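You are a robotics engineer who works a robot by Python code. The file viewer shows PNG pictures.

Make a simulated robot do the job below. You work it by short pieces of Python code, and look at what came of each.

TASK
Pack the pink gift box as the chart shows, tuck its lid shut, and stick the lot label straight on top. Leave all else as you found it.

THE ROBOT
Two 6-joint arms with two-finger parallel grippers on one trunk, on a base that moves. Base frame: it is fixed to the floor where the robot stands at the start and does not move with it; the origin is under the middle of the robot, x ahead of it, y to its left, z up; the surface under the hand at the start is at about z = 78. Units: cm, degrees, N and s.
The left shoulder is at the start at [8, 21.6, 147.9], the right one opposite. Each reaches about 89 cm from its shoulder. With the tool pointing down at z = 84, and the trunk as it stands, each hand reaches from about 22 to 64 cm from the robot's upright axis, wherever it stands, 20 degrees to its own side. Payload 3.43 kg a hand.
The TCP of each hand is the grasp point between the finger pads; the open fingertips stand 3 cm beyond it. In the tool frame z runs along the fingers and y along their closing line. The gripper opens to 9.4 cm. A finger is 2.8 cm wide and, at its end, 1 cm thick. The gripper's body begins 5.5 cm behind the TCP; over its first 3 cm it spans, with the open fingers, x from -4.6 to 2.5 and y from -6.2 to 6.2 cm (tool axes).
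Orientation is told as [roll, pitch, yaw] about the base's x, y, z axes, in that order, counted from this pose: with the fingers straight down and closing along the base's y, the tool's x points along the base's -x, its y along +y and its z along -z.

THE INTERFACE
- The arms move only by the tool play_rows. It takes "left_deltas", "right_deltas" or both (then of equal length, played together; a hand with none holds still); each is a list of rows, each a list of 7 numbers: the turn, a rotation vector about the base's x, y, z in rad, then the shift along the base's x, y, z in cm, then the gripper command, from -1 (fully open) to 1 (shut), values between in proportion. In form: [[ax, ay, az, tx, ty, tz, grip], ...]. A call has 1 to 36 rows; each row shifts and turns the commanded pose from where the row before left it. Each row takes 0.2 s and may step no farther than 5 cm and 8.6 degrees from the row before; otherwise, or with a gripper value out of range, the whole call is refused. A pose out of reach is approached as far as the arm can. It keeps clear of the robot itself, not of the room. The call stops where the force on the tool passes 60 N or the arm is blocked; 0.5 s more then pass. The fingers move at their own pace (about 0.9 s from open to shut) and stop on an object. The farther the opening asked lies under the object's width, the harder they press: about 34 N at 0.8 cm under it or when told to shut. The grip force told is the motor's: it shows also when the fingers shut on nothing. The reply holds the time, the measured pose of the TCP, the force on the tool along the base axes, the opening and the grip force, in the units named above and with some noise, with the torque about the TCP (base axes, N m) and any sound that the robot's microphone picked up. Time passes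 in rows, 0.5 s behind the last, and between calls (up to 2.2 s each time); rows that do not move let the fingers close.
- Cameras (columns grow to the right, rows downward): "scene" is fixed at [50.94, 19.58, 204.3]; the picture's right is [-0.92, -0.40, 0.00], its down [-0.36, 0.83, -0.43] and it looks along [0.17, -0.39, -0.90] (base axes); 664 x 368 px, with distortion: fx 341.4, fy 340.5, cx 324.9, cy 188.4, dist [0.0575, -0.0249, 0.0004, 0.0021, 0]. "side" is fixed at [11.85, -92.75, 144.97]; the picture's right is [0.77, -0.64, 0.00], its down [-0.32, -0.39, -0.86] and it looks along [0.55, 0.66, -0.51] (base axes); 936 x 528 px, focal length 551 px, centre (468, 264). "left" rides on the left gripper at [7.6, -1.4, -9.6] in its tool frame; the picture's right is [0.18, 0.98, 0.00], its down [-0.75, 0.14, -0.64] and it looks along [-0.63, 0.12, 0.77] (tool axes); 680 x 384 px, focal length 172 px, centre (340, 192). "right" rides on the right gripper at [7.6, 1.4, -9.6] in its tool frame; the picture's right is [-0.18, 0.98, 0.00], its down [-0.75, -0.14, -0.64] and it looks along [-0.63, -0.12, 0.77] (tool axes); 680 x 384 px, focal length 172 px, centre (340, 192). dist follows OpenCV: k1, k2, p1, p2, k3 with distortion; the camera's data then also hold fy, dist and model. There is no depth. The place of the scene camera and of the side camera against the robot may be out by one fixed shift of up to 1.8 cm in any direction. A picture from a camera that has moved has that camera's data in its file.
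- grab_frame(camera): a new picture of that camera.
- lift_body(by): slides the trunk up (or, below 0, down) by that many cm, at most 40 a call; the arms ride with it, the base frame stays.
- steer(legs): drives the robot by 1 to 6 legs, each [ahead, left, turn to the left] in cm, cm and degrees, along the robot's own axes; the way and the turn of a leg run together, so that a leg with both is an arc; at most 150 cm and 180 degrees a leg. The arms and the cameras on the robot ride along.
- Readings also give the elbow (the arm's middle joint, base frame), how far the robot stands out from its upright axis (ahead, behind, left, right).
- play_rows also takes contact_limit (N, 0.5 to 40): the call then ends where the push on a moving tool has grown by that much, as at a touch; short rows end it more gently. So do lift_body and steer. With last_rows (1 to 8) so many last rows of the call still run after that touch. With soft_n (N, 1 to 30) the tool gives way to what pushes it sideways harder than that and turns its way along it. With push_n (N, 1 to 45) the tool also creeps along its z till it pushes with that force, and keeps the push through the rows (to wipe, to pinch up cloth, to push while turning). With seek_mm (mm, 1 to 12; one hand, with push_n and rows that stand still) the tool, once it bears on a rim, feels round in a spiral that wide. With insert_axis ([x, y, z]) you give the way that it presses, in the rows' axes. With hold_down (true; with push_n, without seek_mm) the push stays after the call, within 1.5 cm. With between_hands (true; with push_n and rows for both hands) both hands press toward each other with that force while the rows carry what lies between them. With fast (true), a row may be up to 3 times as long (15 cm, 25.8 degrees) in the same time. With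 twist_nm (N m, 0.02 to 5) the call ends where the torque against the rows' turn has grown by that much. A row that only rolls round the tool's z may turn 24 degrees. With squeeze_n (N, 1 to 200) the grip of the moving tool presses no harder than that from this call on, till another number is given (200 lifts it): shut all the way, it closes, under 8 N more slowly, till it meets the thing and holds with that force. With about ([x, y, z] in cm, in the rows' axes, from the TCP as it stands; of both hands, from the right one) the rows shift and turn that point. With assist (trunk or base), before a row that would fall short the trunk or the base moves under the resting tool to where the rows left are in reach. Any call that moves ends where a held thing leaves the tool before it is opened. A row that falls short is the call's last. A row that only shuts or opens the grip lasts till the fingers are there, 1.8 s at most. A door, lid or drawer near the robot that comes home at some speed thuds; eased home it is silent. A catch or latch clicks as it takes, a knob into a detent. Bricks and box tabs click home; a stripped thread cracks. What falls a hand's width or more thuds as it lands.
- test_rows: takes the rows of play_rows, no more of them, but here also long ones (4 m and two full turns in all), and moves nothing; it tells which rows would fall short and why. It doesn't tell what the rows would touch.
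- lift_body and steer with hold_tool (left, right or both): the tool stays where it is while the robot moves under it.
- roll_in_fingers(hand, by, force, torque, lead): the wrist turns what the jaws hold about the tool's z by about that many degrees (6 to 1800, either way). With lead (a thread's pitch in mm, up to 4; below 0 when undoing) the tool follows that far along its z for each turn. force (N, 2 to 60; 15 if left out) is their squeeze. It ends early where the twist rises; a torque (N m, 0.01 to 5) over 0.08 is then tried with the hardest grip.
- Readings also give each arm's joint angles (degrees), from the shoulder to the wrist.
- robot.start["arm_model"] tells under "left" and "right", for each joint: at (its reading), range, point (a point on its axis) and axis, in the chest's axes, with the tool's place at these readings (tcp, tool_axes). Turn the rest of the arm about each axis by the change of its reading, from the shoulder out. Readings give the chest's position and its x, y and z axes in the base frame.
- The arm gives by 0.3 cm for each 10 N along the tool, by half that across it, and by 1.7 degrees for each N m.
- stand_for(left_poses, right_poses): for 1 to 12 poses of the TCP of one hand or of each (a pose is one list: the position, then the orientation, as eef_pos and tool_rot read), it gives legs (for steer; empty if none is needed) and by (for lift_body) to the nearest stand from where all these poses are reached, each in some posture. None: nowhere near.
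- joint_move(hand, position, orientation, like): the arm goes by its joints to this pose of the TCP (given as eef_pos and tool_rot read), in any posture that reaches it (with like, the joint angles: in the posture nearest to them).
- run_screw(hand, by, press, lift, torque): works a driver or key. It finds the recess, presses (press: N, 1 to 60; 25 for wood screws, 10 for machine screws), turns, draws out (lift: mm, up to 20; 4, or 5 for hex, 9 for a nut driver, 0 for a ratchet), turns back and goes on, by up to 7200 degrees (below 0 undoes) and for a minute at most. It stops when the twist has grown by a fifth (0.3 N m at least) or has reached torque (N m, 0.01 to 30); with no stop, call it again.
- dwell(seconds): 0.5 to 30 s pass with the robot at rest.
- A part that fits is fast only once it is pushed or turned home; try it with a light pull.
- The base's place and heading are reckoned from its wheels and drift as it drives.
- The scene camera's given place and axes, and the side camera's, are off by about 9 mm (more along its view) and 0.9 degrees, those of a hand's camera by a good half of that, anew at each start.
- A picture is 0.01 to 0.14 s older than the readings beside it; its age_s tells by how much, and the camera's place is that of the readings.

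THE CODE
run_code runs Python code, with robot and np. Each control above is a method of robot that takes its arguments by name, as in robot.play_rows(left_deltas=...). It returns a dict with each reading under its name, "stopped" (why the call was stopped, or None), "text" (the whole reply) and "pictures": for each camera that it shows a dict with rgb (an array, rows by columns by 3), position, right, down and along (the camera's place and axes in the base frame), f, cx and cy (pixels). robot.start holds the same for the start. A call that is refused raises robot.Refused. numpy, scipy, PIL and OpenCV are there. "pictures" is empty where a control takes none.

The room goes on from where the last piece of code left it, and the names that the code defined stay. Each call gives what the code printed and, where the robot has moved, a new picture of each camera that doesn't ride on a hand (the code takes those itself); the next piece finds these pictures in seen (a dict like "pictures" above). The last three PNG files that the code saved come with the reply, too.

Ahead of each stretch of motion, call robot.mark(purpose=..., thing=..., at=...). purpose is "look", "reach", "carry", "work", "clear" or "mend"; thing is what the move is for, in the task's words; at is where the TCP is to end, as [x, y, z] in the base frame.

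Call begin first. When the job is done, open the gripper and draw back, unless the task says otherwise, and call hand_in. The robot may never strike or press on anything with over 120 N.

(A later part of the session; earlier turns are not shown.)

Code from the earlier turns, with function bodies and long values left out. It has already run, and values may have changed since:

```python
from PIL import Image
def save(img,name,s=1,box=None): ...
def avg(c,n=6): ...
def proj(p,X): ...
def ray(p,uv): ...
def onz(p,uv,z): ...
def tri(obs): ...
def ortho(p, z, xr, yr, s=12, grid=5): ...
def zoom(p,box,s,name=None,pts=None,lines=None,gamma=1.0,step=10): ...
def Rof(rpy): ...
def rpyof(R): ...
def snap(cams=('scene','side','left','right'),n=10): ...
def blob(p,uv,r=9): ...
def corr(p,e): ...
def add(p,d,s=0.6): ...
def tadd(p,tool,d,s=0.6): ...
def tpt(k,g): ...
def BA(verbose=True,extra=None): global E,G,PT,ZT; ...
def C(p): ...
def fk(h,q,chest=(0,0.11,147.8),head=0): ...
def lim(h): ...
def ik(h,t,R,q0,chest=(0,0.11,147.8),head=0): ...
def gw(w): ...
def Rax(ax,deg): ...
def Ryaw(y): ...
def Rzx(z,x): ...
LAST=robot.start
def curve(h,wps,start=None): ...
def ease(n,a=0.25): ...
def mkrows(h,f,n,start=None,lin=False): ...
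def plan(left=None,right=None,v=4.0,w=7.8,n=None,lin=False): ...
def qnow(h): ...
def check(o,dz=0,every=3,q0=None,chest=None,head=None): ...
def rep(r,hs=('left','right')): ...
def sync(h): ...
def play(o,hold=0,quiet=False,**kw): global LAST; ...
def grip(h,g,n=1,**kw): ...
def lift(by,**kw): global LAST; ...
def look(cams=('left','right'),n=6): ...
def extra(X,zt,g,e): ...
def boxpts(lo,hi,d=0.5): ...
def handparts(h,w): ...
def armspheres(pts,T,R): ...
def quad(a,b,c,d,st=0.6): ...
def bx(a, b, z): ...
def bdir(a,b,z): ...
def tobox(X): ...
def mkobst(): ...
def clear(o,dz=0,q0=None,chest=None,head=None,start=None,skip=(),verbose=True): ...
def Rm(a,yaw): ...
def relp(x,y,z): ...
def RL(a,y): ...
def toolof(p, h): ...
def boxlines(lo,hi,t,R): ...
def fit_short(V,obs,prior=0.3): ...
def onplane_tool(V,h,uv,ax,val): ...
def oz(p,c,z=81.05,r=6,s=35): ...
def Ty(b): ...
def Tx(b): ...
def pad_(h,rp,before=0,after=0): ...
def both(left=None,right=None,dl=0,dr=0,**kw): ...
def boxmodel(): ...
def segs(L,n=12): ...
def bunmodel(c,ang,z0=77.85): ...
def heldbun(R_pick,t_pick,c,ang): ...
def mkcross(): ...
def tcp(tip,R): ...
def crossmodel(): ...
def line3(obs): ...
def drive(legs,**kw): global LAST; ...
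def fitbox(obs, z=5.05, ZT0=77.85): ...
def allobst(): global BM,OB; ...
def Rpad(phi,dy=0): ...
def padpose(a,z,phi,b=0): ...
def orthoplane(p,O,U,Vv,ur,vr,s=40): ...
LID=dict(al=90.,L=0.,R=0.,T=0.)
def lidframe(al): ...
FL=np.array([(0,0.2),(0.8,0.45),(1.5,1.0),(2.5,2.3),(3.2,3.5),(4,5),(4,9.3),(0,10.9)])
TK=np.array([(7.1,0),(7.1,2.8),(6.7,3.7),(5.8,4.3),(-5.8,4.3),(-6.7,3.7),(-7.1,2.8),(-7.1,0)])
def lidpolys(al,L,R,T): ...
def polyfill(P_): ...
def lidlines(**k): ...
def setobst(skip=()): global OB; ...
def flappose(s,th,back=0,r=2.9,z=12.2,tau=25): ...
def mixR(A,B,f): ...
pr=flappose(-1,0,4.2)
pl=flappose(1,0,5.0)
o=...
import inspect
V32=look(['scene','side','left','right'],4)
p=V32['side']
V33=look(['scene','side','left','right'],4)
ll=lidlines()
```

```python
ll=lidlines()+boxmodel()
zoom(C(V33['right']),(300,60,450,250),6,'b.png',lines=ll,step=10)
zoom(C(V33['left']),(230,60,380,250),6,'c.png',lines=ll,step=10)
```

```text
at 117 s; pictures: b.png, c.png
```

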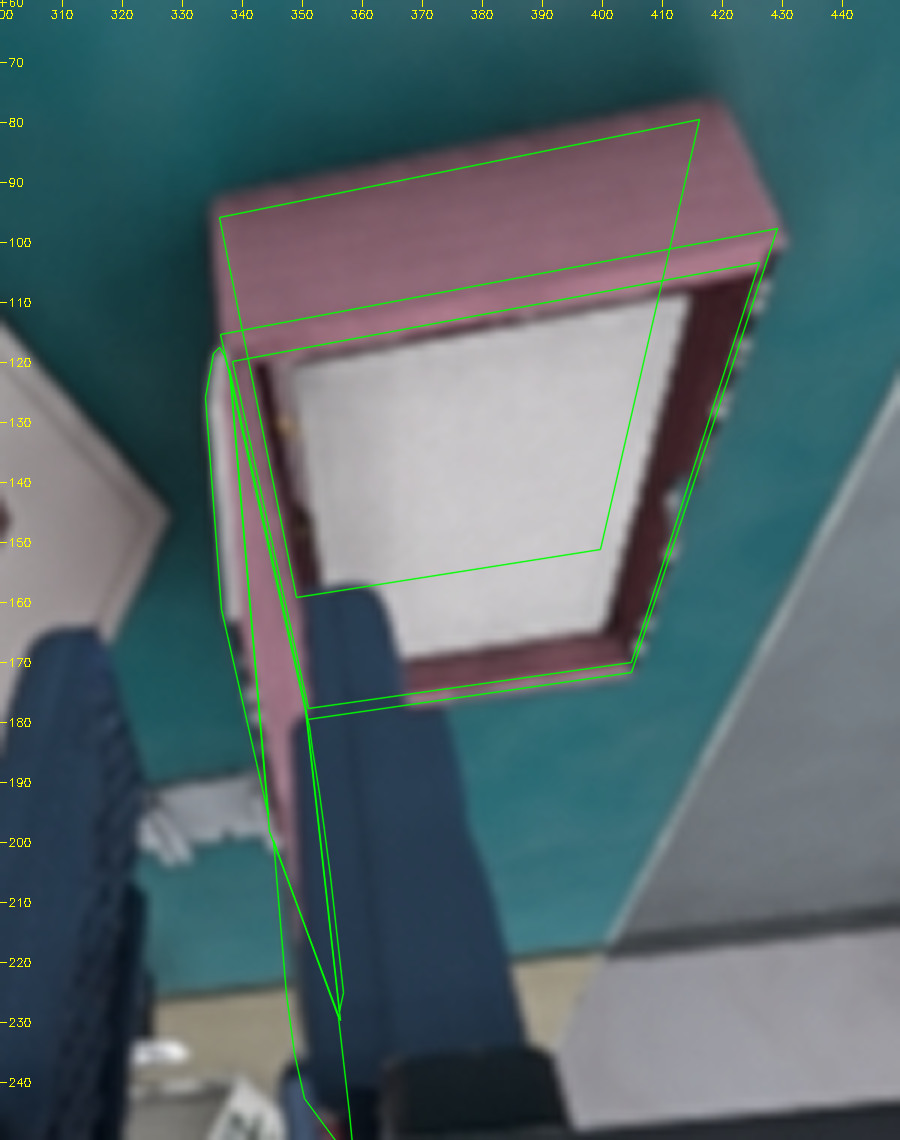

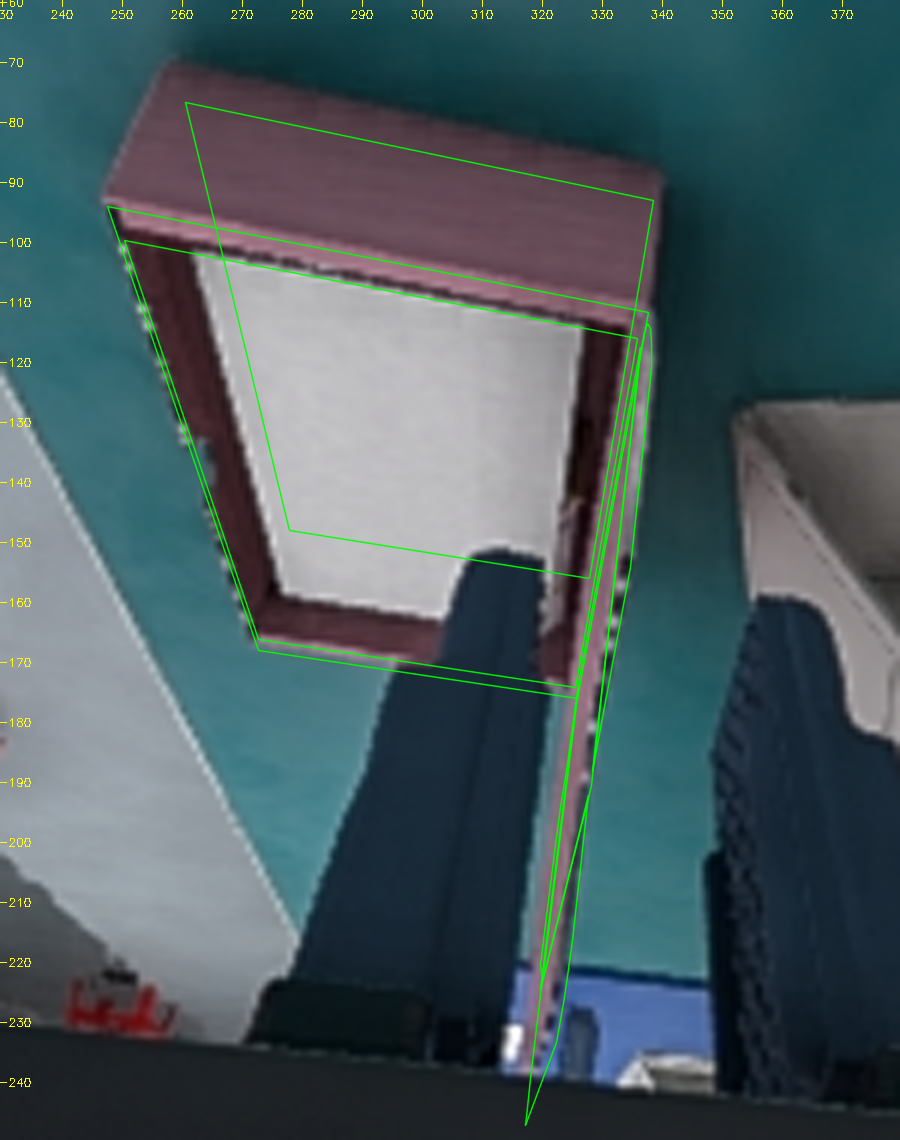

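```python
BOXC=np.array([42.55,-31.36,77.85]); setobst()
t0,R0=flappose(-1,0); t1,R1=flappose(1,0)
o=plan(left=[(t1,R1,gw(1.0))],right=[(t0,R0,gw(1.2))],n=6)
clear(o,skip=('lidL','lidR'))
# check the swing beforehand
st={'left':[t1,R1,gw(1.0)],'right':[t0,R0,1.0]}
def arc(h,s,a0,a1,g,step=7.5,**kw):
    n=max(2,int(np.ceil(abs(a1-a0)/step*1.25)))
    while True:
        rows,poses=mkrows(h,lambda x:(*flappose(s,a0+(a1-a0)*x,**kw),g),n,start=[*flappose(s,a0,**kw),g])
        if np.degrees(np.linalg.norm(rows[:,:3],axis=1).max())<=step: return rows,poses
        n+=1
q=clear(o,skip=('lidL','lidR'),verbose=False)
clear({'right':arc('right',-1,0,125,1.0)},q0=q,start=st,skip=('lidR',))
```

```text
6 rows {'left/-dq': (-1.7, 4), 'left/fing/lidpanel': (2.8, 5), 'left/fing/lidT': (3.1, 5), 'left/body/lidT': (3.7, 5), 'right/-dq': (-1.4, 4), 'right/jointmargin': (3.5, 0), 'right/fing/lidpanel': (2.8, 5), 'right/fing/lidT': (3.2, 5), 'right/body/lidT': (3.7, 5)} {'left': [-16.0, 22.0, 77.0, 25.0, -95.0, -79.0], 'right': [15.0, 12.0, 92.0, 26.0, -105.0, -90.0]}
22 rows {'left/-dq': (-0.0, 0), 'right/-dq': (-9.9, 13), 'right/fing/lidpanel': (1.2, 21), 'right/fing/lidT': (1.8, 21), 'right/body/lidT': (1.7, 21)} {'right': [-17.0, 0.0, 106.0, -22.0, -93.0, 56.0]}
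at 117 s; pictures: none, as the robot has not moved
```

```python
robot.mark(purpose="reach",thing="side flaps of the lid",at=[float(x) for x in t0])
r=play(o)
r=grip('right',1.0,squeeze_n=12)
V34=look(['side','left','right'],4)
ll=lidlines()+boxmodel()
zoom(C(V34['right']),(250,40,480,260),4,'b.png',lines=ll,step=10)
zoom(C(V34['left']),(200,40,430,260),4,'c.png',lines=ll,step=10)
zoom(V34['side'],(290,280,480,465),5,'a.png')
```

```text
t 119.4 stopped None chest [-3.96, -19.02, 142.02] base [-4.03, -18.72, -0.8]
left [49.99, -20.62, 92.81] [-0.2, -25.0, -99.0] dpos [0.04 0.07 0.04] drot [-17.49  20.8   79.58] F [-0.6, 0.3, 0.0] T [0.01, -0.01, 0.0] w 0.9 0.0 q [-16.4, 22.6, 0.0, 76.5, 24.9, -95.0, -78.8]
right [46.38, -43.83, 92.78] [0.0, -25.1, 81.2] dpos [ 0.07 -0.05  0.01] drot [ 17.77 -20.73  79.8 ] F [-0.2, -0.1, 0.5] T [0.0, 0.0, -0.01] w 1.63 0.1 q [15.0, 12.2, 0.0, 91.8, 25.9, -105.6, -90.2]
["left joints allow a turn about the tool's z of: [90.0, -250.0]", "right joints allow a turn about the tool's z of: [260.0, -80.0]"]
t 120.2 stopped None chest [-4.0, -19.0, 142.02] base [-4.04, -18.72, -0.8]
right [46.43, -43.71, 92.77] [0.3, -25.1, 81.1] dpos [0.12 0.07 0.  ] drot [ 17.99 -20.53  79.77] F [-1.7, 0.3, 0.6] T [0.01, 0.16, 0.05] w 0.1 33.8 q [14.9, 12.2, 0.0, 91.6, 25.9, -105.7, -90.1]
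["right joints allow a turn about the tool's z of: [260.0, -80.0]"]
at 120 s; pictures: scene, side, b.png, c.png, a.png
```

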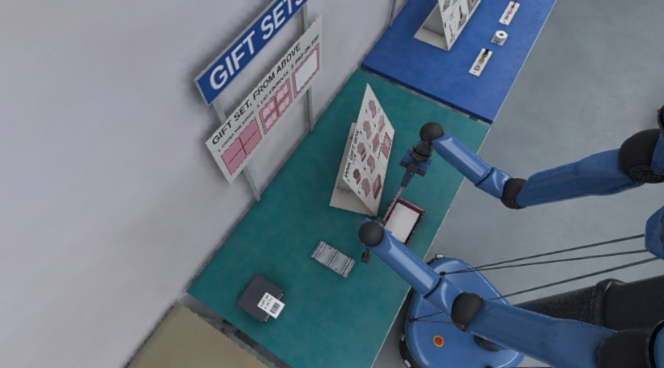

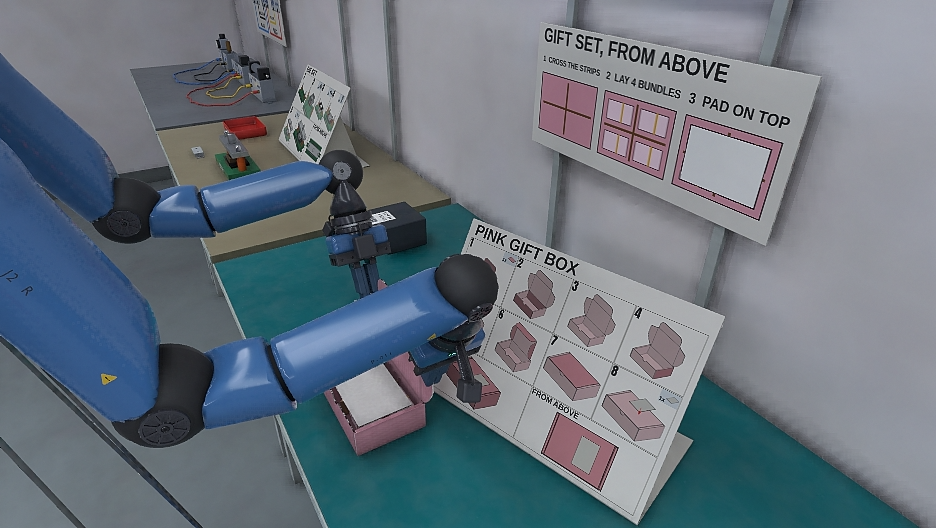

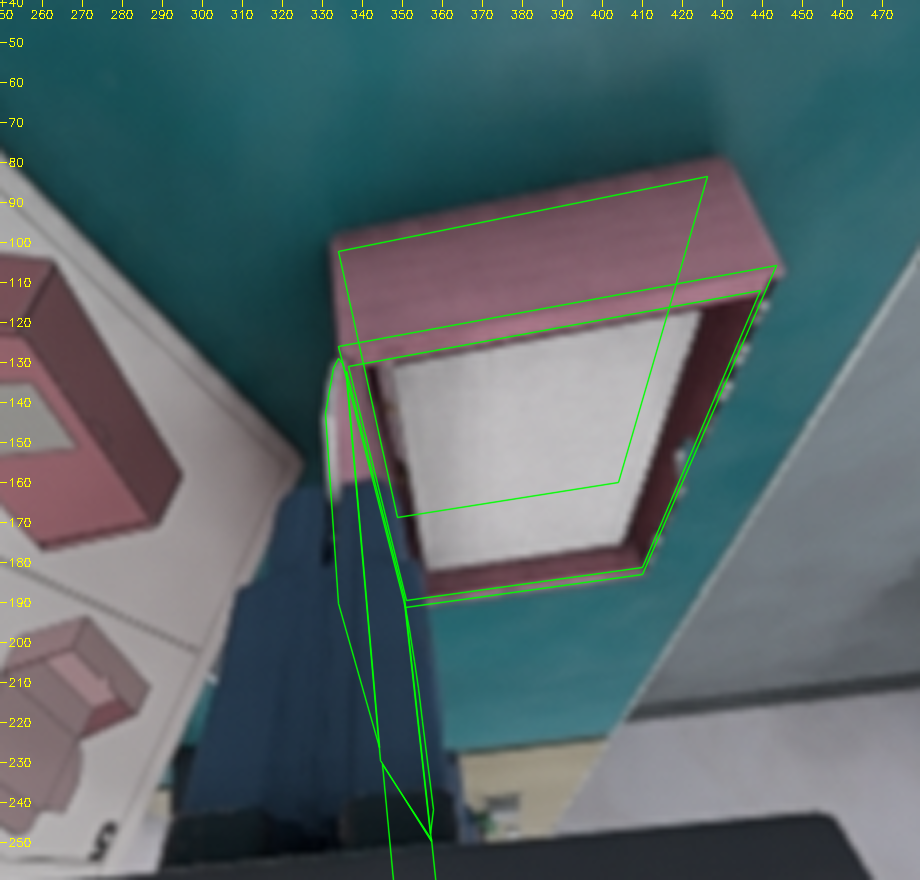

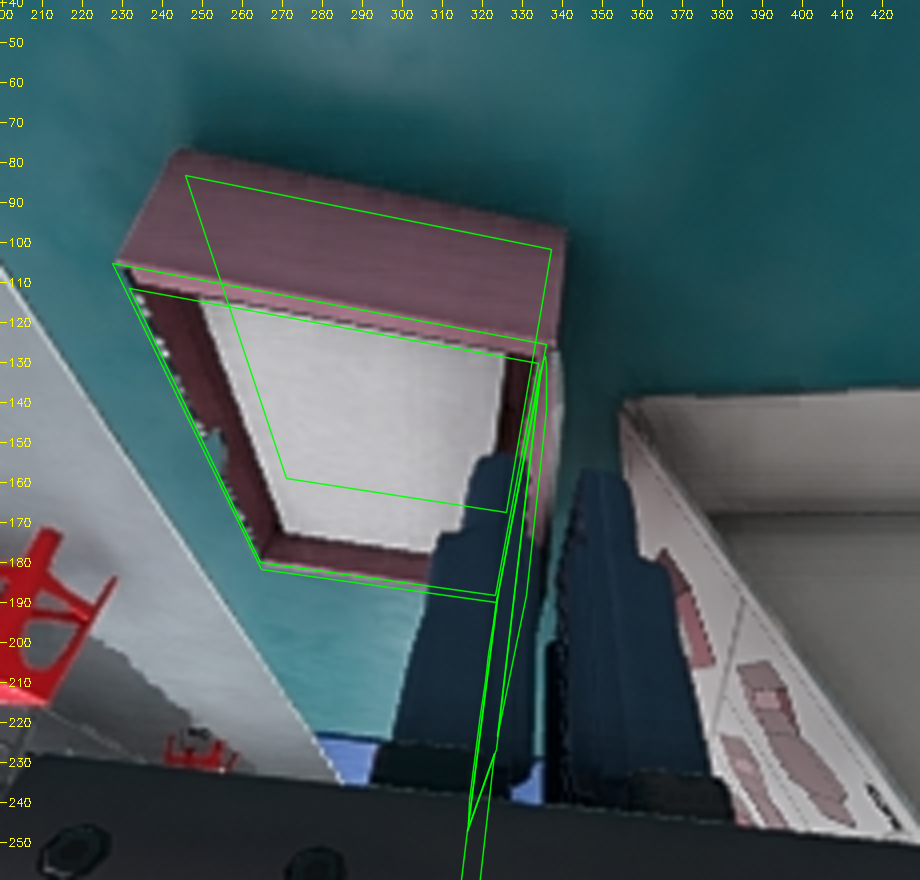

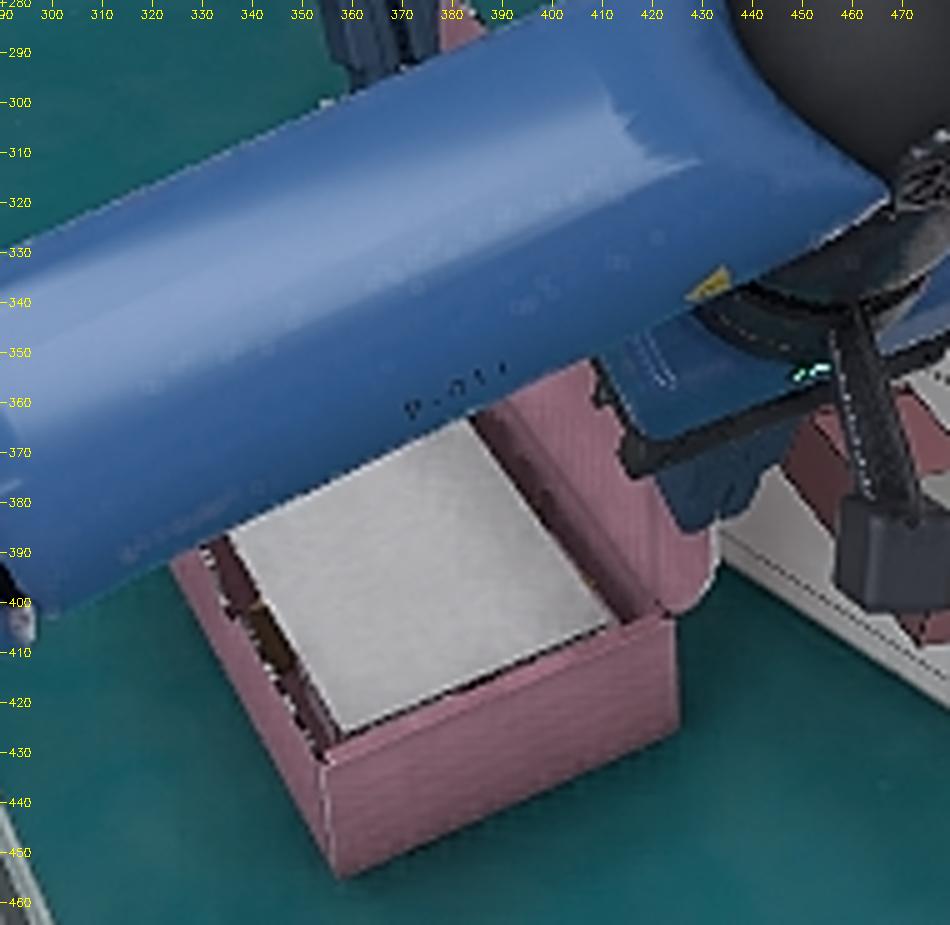

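```python
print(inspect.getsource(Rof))
import types
for n_,fn in list(globals().items()):
    if isinstance(fn,types.FunctionType) and fn.__code__.co_filename.startswith('code'):
        names=set(fn.__code__.co_names)
        for c_ in fn.__code__.co_consts:
            if isinstance(c_,types.CodeType): names|=set(c_.co_names)
        hit=names&{'t0','R0','t1','R1','q','st','p','r','ll','f','arc','o'}
        if hit: print(n_,hit)
R0=np.diag([-1.,1,-1])
rep(LAST)
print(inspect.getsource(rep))
```

```text
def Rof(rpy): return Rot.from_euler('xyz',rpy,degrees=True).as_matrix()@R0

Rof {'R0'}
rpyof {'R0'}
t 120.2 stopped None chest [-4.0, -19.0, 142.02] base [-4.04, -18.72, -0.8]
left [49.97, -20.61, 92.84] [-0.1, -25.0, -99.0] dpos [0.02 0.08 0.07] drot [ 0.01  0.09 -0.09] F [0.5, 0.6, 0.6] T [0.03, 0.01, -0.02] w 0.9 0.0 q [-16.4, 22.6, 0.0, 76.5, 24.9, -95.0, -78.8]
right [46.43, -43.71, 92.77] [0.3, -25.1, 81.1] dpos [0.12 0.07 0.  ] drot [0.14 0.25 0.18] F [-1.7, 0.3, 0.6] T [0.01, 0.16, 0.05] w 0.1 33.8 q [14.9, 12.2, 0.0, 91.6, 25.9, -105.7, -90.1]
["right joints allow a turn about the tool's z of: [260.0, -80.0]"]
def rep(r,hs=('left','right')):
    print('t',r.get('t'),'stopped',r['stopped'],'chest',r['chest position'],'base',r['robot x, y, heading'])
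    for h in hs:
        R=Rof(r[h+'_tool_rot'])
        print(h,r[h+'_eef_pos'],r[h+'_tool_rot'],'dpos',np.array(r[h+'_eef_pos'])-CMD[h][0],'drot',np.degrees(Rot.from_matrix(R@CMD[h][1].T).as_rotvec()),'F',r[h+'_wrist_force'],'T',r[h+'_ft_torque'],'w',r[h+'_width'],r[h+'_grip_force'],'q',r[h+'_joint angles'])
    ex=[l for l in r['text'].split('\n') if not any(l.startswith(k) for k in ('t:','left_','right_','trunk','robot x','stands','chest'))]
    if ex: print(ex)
at 120 s; pictures: none, as the robot has not moved
```

```python
robot.mark(purpose="work",thing="right side flap of the lid",at=[float(x) for x in flappose(-1,60)[0]])
r=play({'right':arc('right',-1,0,60,1.0)})
rep(LAST,['left'])
LID['R']=60.
V35=look(['side','scene','left','right'],4)
ll=lidlines()+boxmodel()
zoom(C(V35['right']),(220,60,480,290),4,'b.png',lines=ll,step=10)
zoom(C(V35['left']),(200,40,430,260),4,'c.png',lines=ll,step=10)
zoom(V35['side'],(290,280,480,465),5,'a.png')
```

```text
t 122.7 stopped None chest [-3.97, -19.03, 142.02] base [-4.03, -18.72, -0.8]
right [43.08, -41.01, 92.85] [-0.3, -25.5, 21.2] dpos [0.01 0.15 0.08] drot [-0.07 -0.56  0.02] F [0.1, -1.5, -0.1] T [0.04, -0.11, -0.02] w 0.09 34.3 q [5.6, -6.1, 0.0, 113.2, 11.1, -84.2, -26.3]
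["right joints allow a turn about the tool's z of: [190.0, -140.0]"]
t 122.7 stopped None chest [-3.97, -19.03, 142.02] base [-4.03, -18.72, -0.8]
left [49.99, -20.63, 92.83] [-0.2, -25.0, -99.0] dpos [0.04 0.06 0.06] drot [ 0.03  0.18 -0.13] F [0.6, 0.3, -0.2] T [0.01, -0.02, 0.0] w 0.9 0.1 q [-16.4, 22.6, 0.0, 76.5, 24.9, -95.0, -78.8]
["right joints allow a turn about the tool's z of: [190.0, -140.0]"]
at 123 s; pictures: scene, side, b.png, c.png, a.png
```

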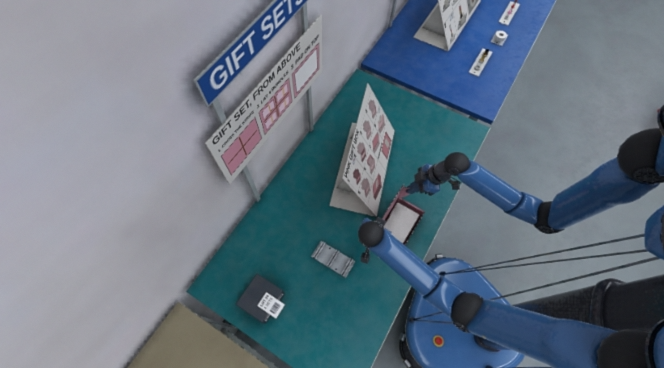

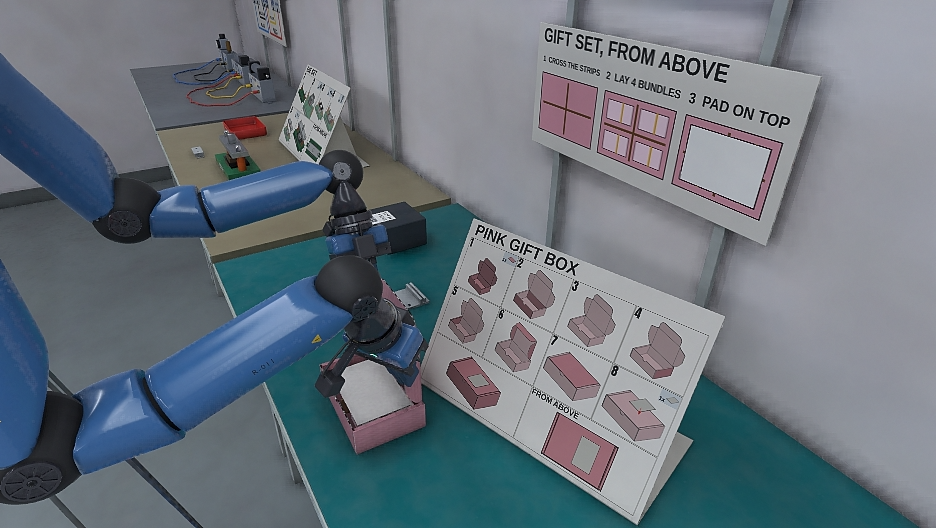

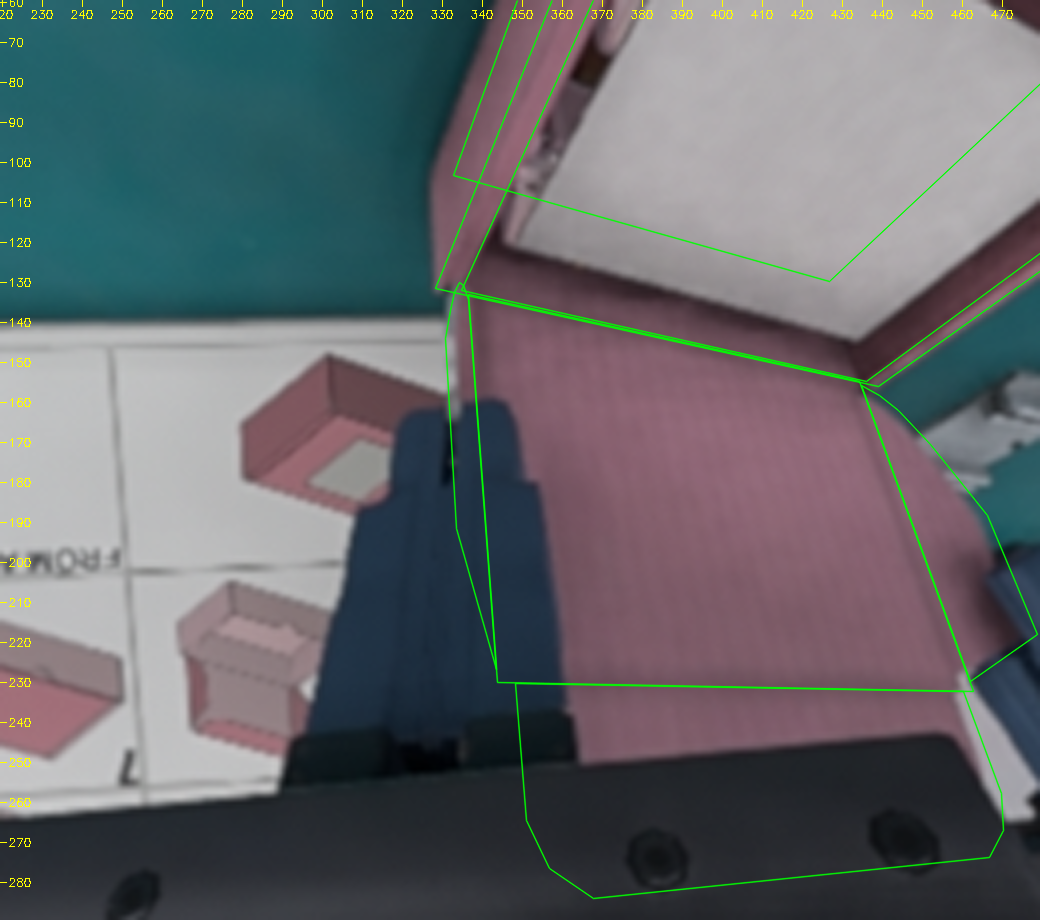

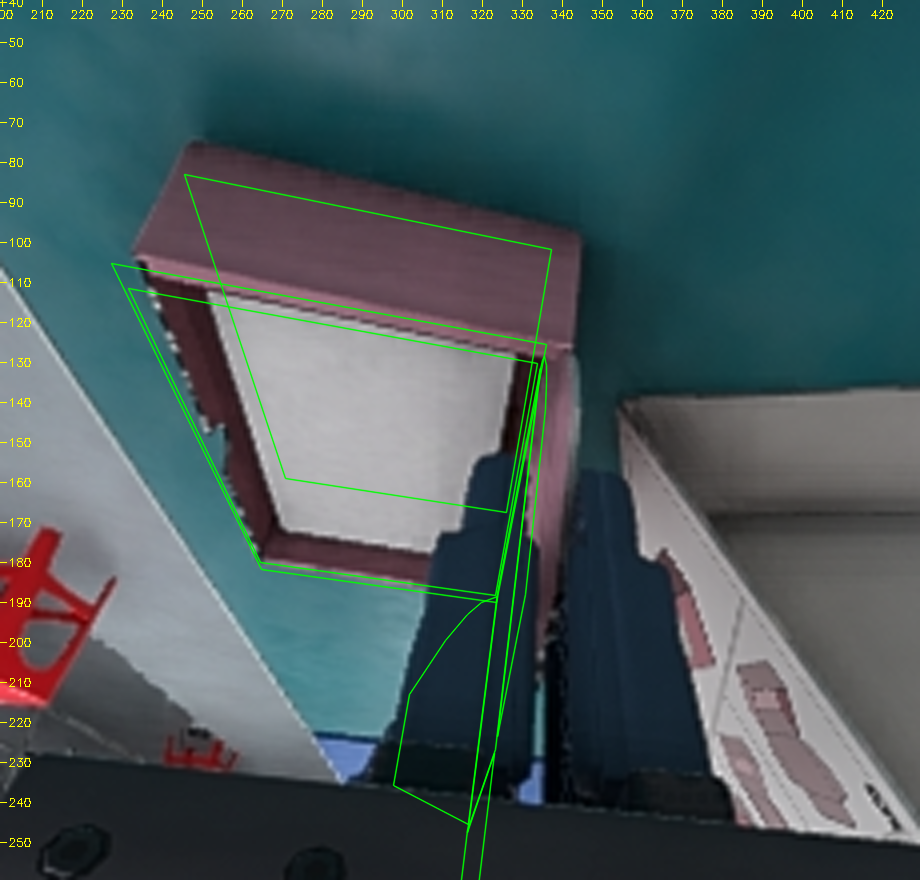

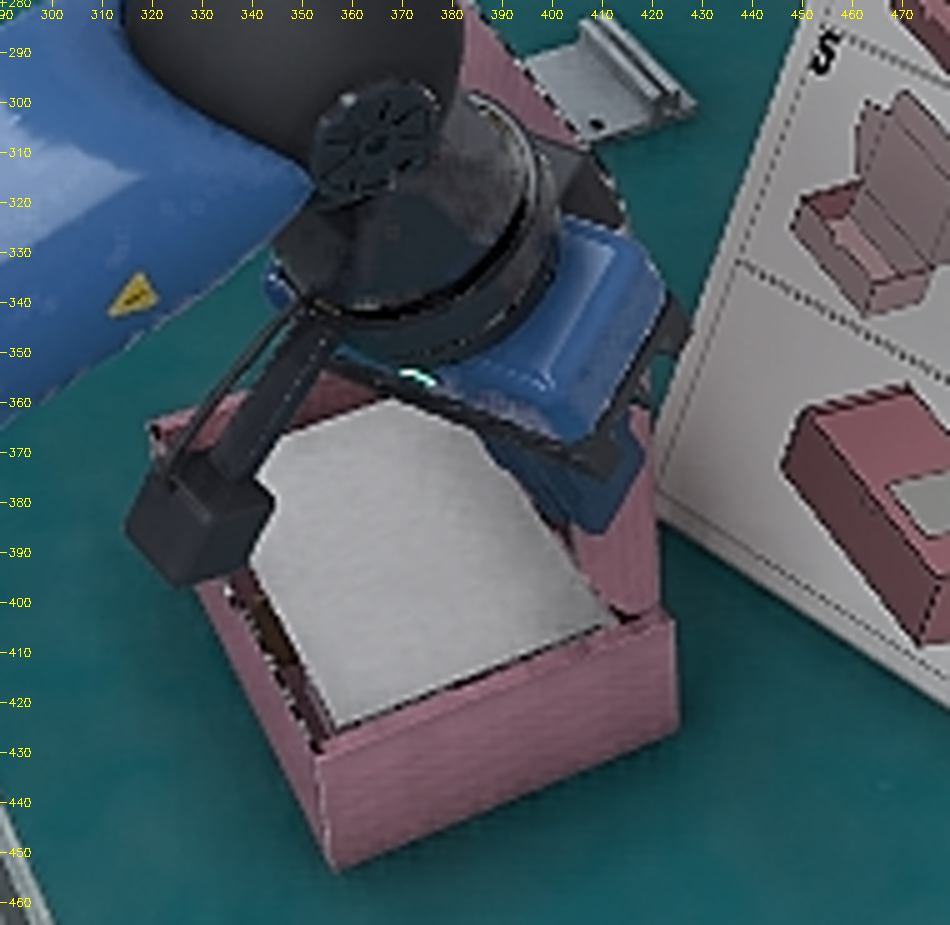

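```python
def cat(*segs_):
    return np.vstack([s_[0] for s_ in segs_]),sum([list(s_[1]) for s_ in segs_],[])
def arcg(h,s,a0,a1,g0,g1,step=7.5,**kw):
    n=2
    while True:
        rows,poses=mkrows(h,lambda x:(*flappose(s,a0+(a1-a0)*x,**kw),g0+(g1-g0)*x),n,start=[*flappose(s,a0,**kw),g0])
        if np.degrees(np.linalg.norm(rows[:,:3],axis=1).max())<=step: return rows,poses
        n+=1
A=arcg('right',-1,60,122,1,1); Z=(np.array([[0]*6+[1.]]),[A[1][-1]]); B=arcg('right',-1,122,100,1,gw(1.9))
oo={'right':cat(A,Z,B)}
clear(oo,skip=('lidR',))
robot.mark(purpose="work",thing="right side flap of the lid",at=[float(x) for x in flappose(-1,100)[0]])
r=play(oo)
rep(LAST,['left'])
LID['R']=90.
V36=look(['side','scene','left','right'],4)
ll=lidlines()+boxmodel()
zoom(C(V36['right']),(220,40,480,270),4,'b.png',lines=ll,step=10)
zoom(C(V36['left']),(200,40,430,260),4,'c.png',lines=ll,step=10)
zoom(V36['side'],(290,280,480,465),5,'a.png')
```

```text
16 rows {'left/-dq': (-0.2, 0), 'right/-dq': (-9.8, 3), 'right/fing/lidpanel': (1.3, 10), 'right/fing/lidT': (1.9, 11), 'right/body/lidT': (1.9, 11)} {'right': [-10.0, -6.0, 113.0, -12.0, -85.0, 27.0]}
t 126.3 stopped None chest [-3.97, -19.02, 142.02] base [-4.03, -18.72, -0.8]
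right [43.11, -38.26, 92.76] [-0.4, -25.1, -18.6] dpos [ 0.09  0.05 -0.01] drot [-0.38  0.02  0.18] F [0.9, -1.2, -0.2] T [0.01, -0.01, -0.02] w 1.86 0.1 q [-10.6, -5.6, 0.0, 112.7, -12.0, -84.9, 27.2]
["right joints allow a turn about the tool's z of: [140.0, -200.0]"]
t 126.3 stopped None chest [-3.97, -19.02, 142.02] base [-4.03, -18.72, -0.8]
left [49.98, -20.62, 92.82] [-0.2, -25.0, -99.0] dpos [0.03 0.07 0.05] drot [ 0.03  0.18 -0.13] F [0.1, 0.3, 0.2] T [0.0, -0.01, 0.01] w 0.9 0.0 q [-16.4, 22.6, 0.0, 76.5, 24.9, -95.0, -78.8]
["right joints allow a turn about the tool's z of: [140.0, -200.0]"]
at 126 s; pictures: scene, side, b.png, c.png, a.png
```

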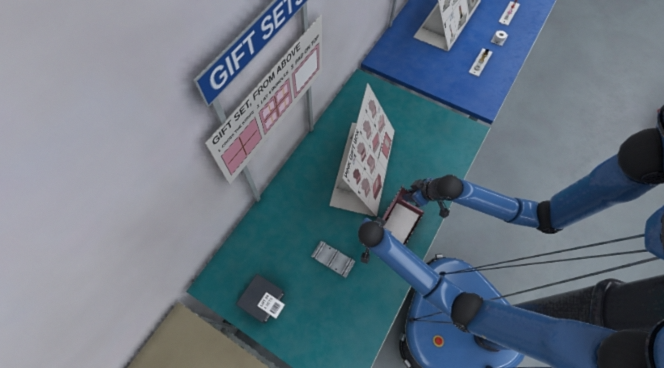

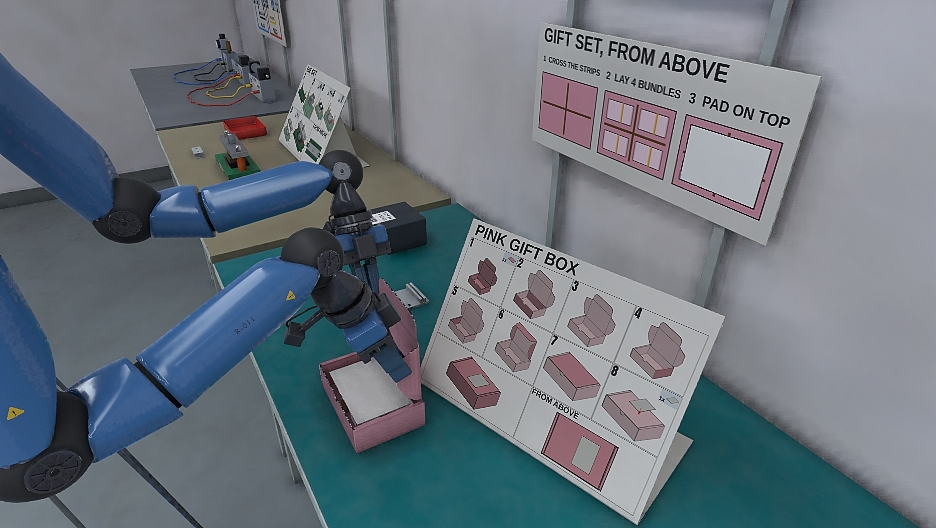

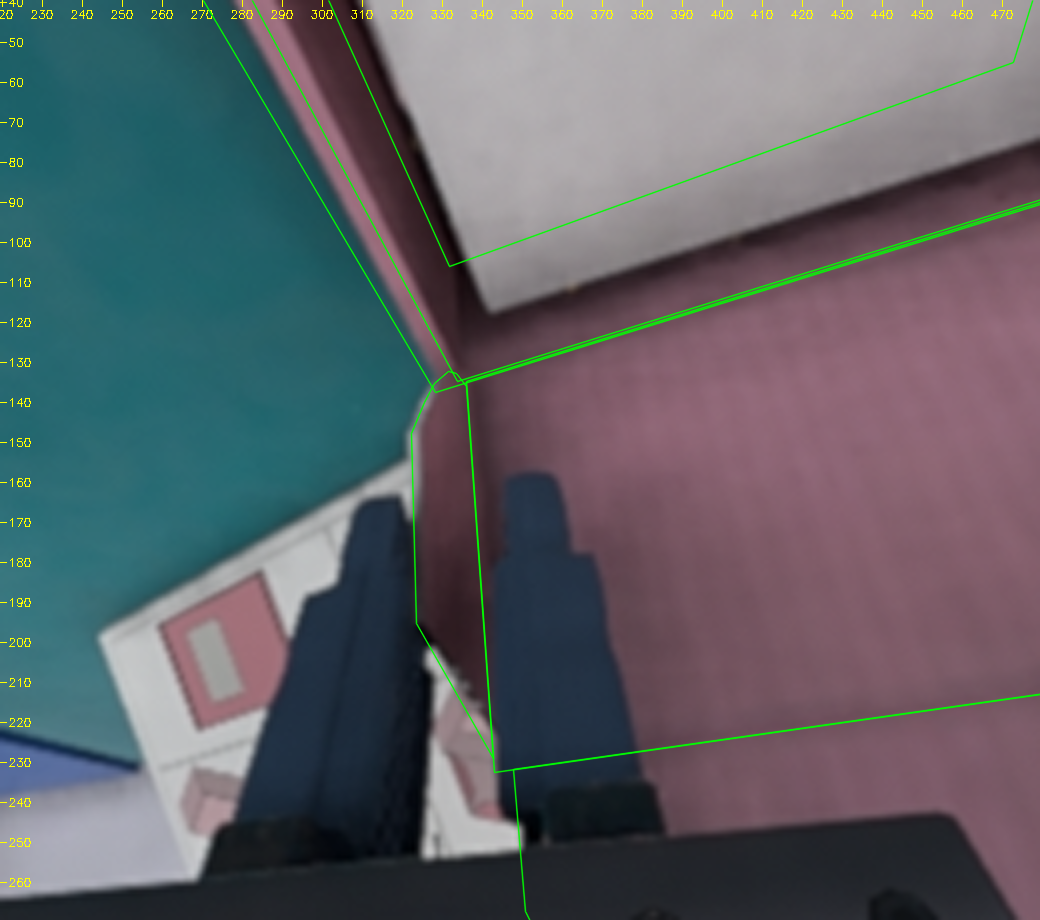

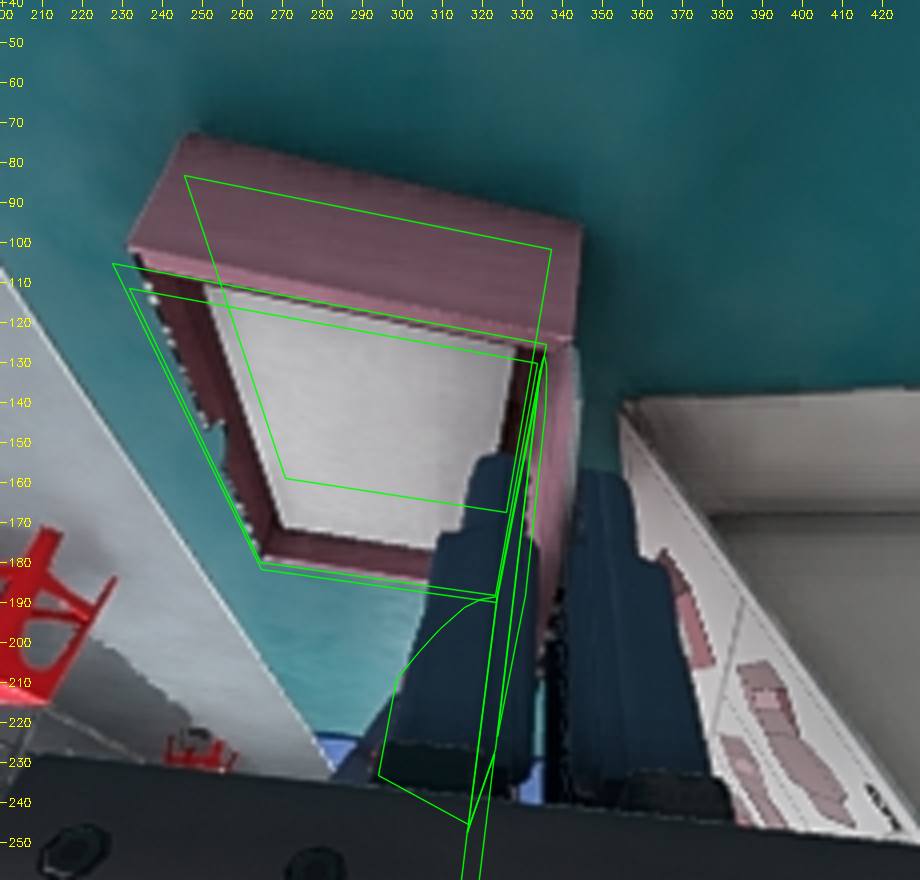

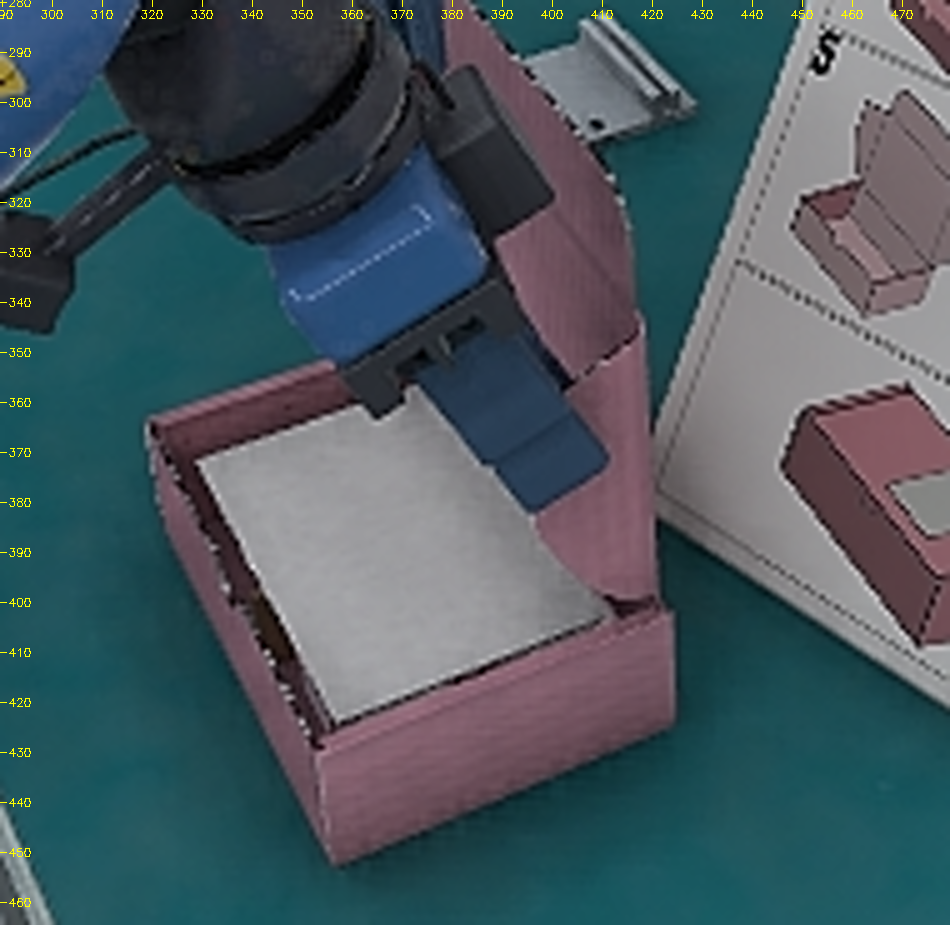

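```python
robot.mark(purpose="clear",thing="right side flap of the lid",at=[float(x) for x in flappose(-1,88)[0]])
r=play({'right':arcg('right',-1,100,88,gw(1.9),gw(2.8),step=5)})
V37=look(['side','scene','left','right'],4)
ll=lidlines()+boxmodel()
zoom(C(V37['right']),(220,40,480,270),4,'b.png',lines=ll,step=10)
zoom(V37['side'],(290,280,480,465),5,'a.png')
```

```text
t 127.4 stopped None chest [-3.96, -19.02, 142.02] base [-4.03, -18.72, -0.8]
right [42.96, -39.16, 92.83] [-0.3, -25.1, -6.8] dpos [0.14 0.   0.06] drot [-0.28 -0.07  0.02] F [-0.1, -0.6, 0.2] T [0.01, 0.0, -0.04] w 2.75 0.0 q [-5.7, -6.9, 0.0, 114.1, -5.3, -82.8, 11.4]
["right joints allow a turn about the tool's z of: [160.0, -180.0]"]
at 127 s; pictures: scene, side, b.png, a.png
```

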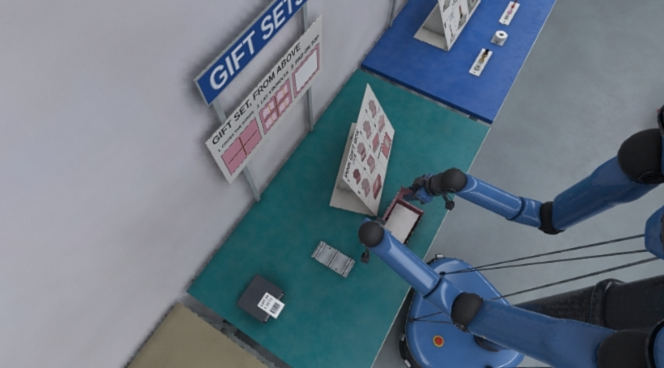

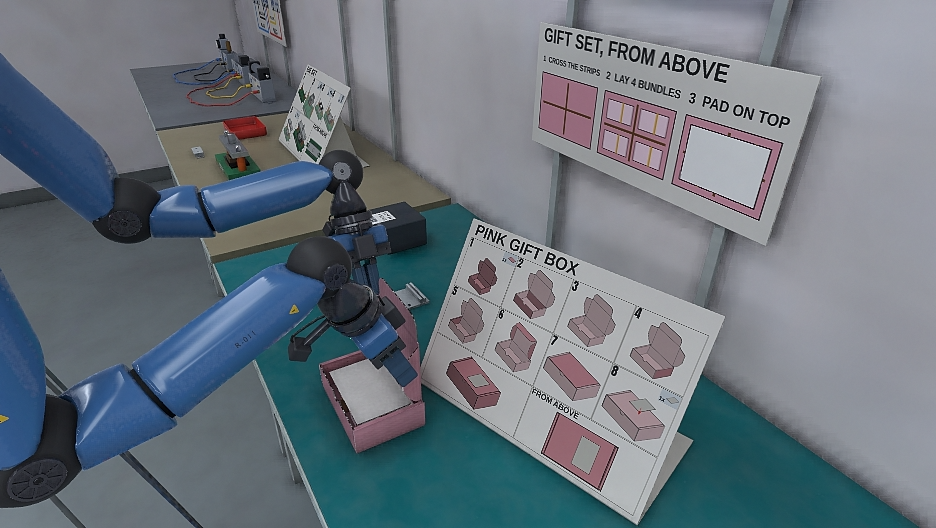

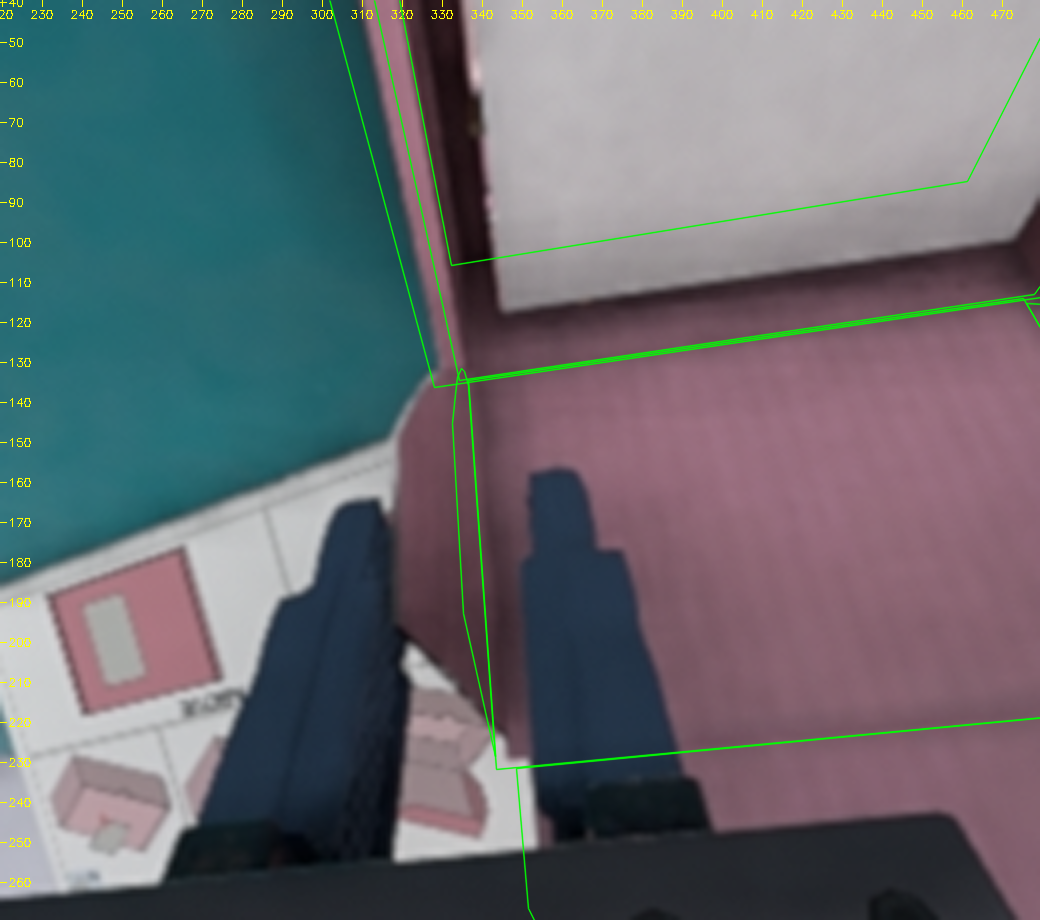

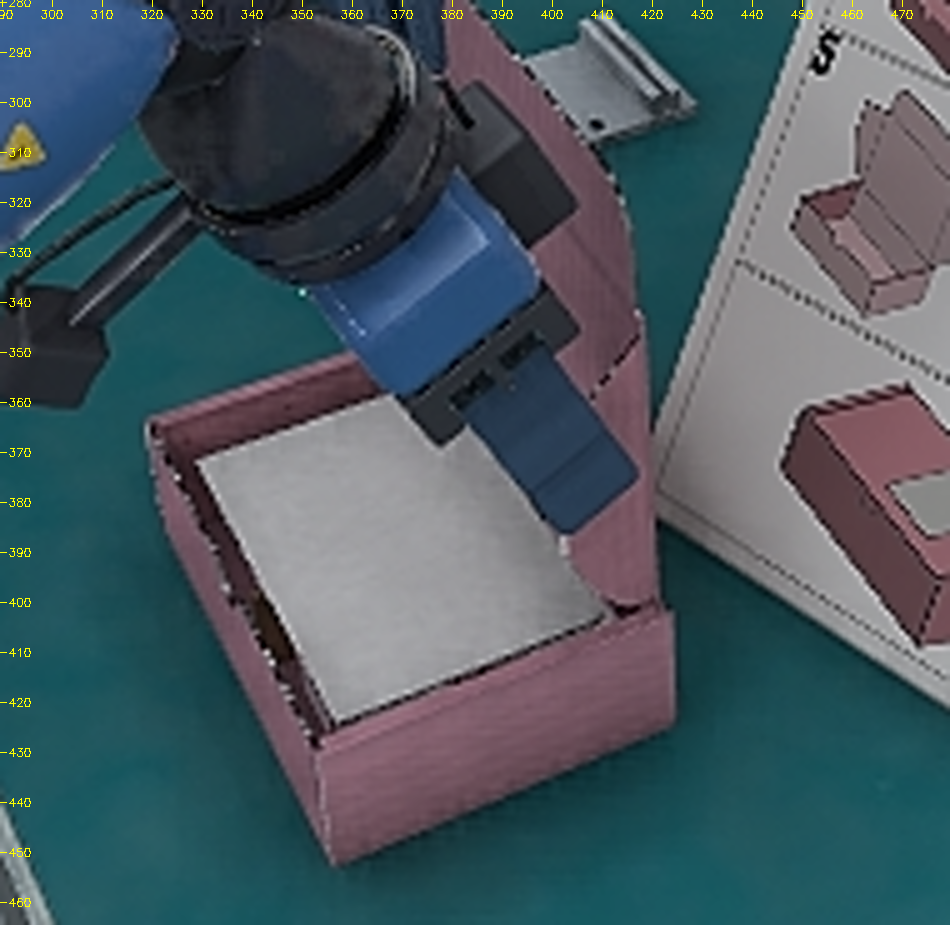

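```python
print(FL,TK)
g=robot.grab_frame(camera='right'); print([k for k in g]); print(g['text'])
zoom(C(V37['right']),(290,110,380,250),8,'a.png',step=10,gamma=0.7)
zoom(C(V37['right']),(200,0,680,300),2,'b.png',step=20,gamma=0.8)
zoom(C(V37['left']),(215,55,375,215),6,'c.png',step=10,gamma=0.8)
```

```text
[[ 0.    0.2 ]
 [ 0.8   0.45]
 [ 1.5   1.  ]
 [ 2.5   2.3 ]
 [ 3.2   3.5 ]
 [ 4.    5.  ]
 [ 4.    9.3 ]
 [ 0.   10.9 ]] [[ 7.1  0. ]
 [ 7.1  2.8]
 [ 6.7  3.7]
 [ 5.8  4.3]
 [-5.8  4.3]
 [-6.7  3.7]
 [-7.1  2.8]
 [-7.1  0. ]]
['stopped', 'text', 'taken', 'pictures']
taken
at 127 s; pictures: a.png, b.png, c.png
```

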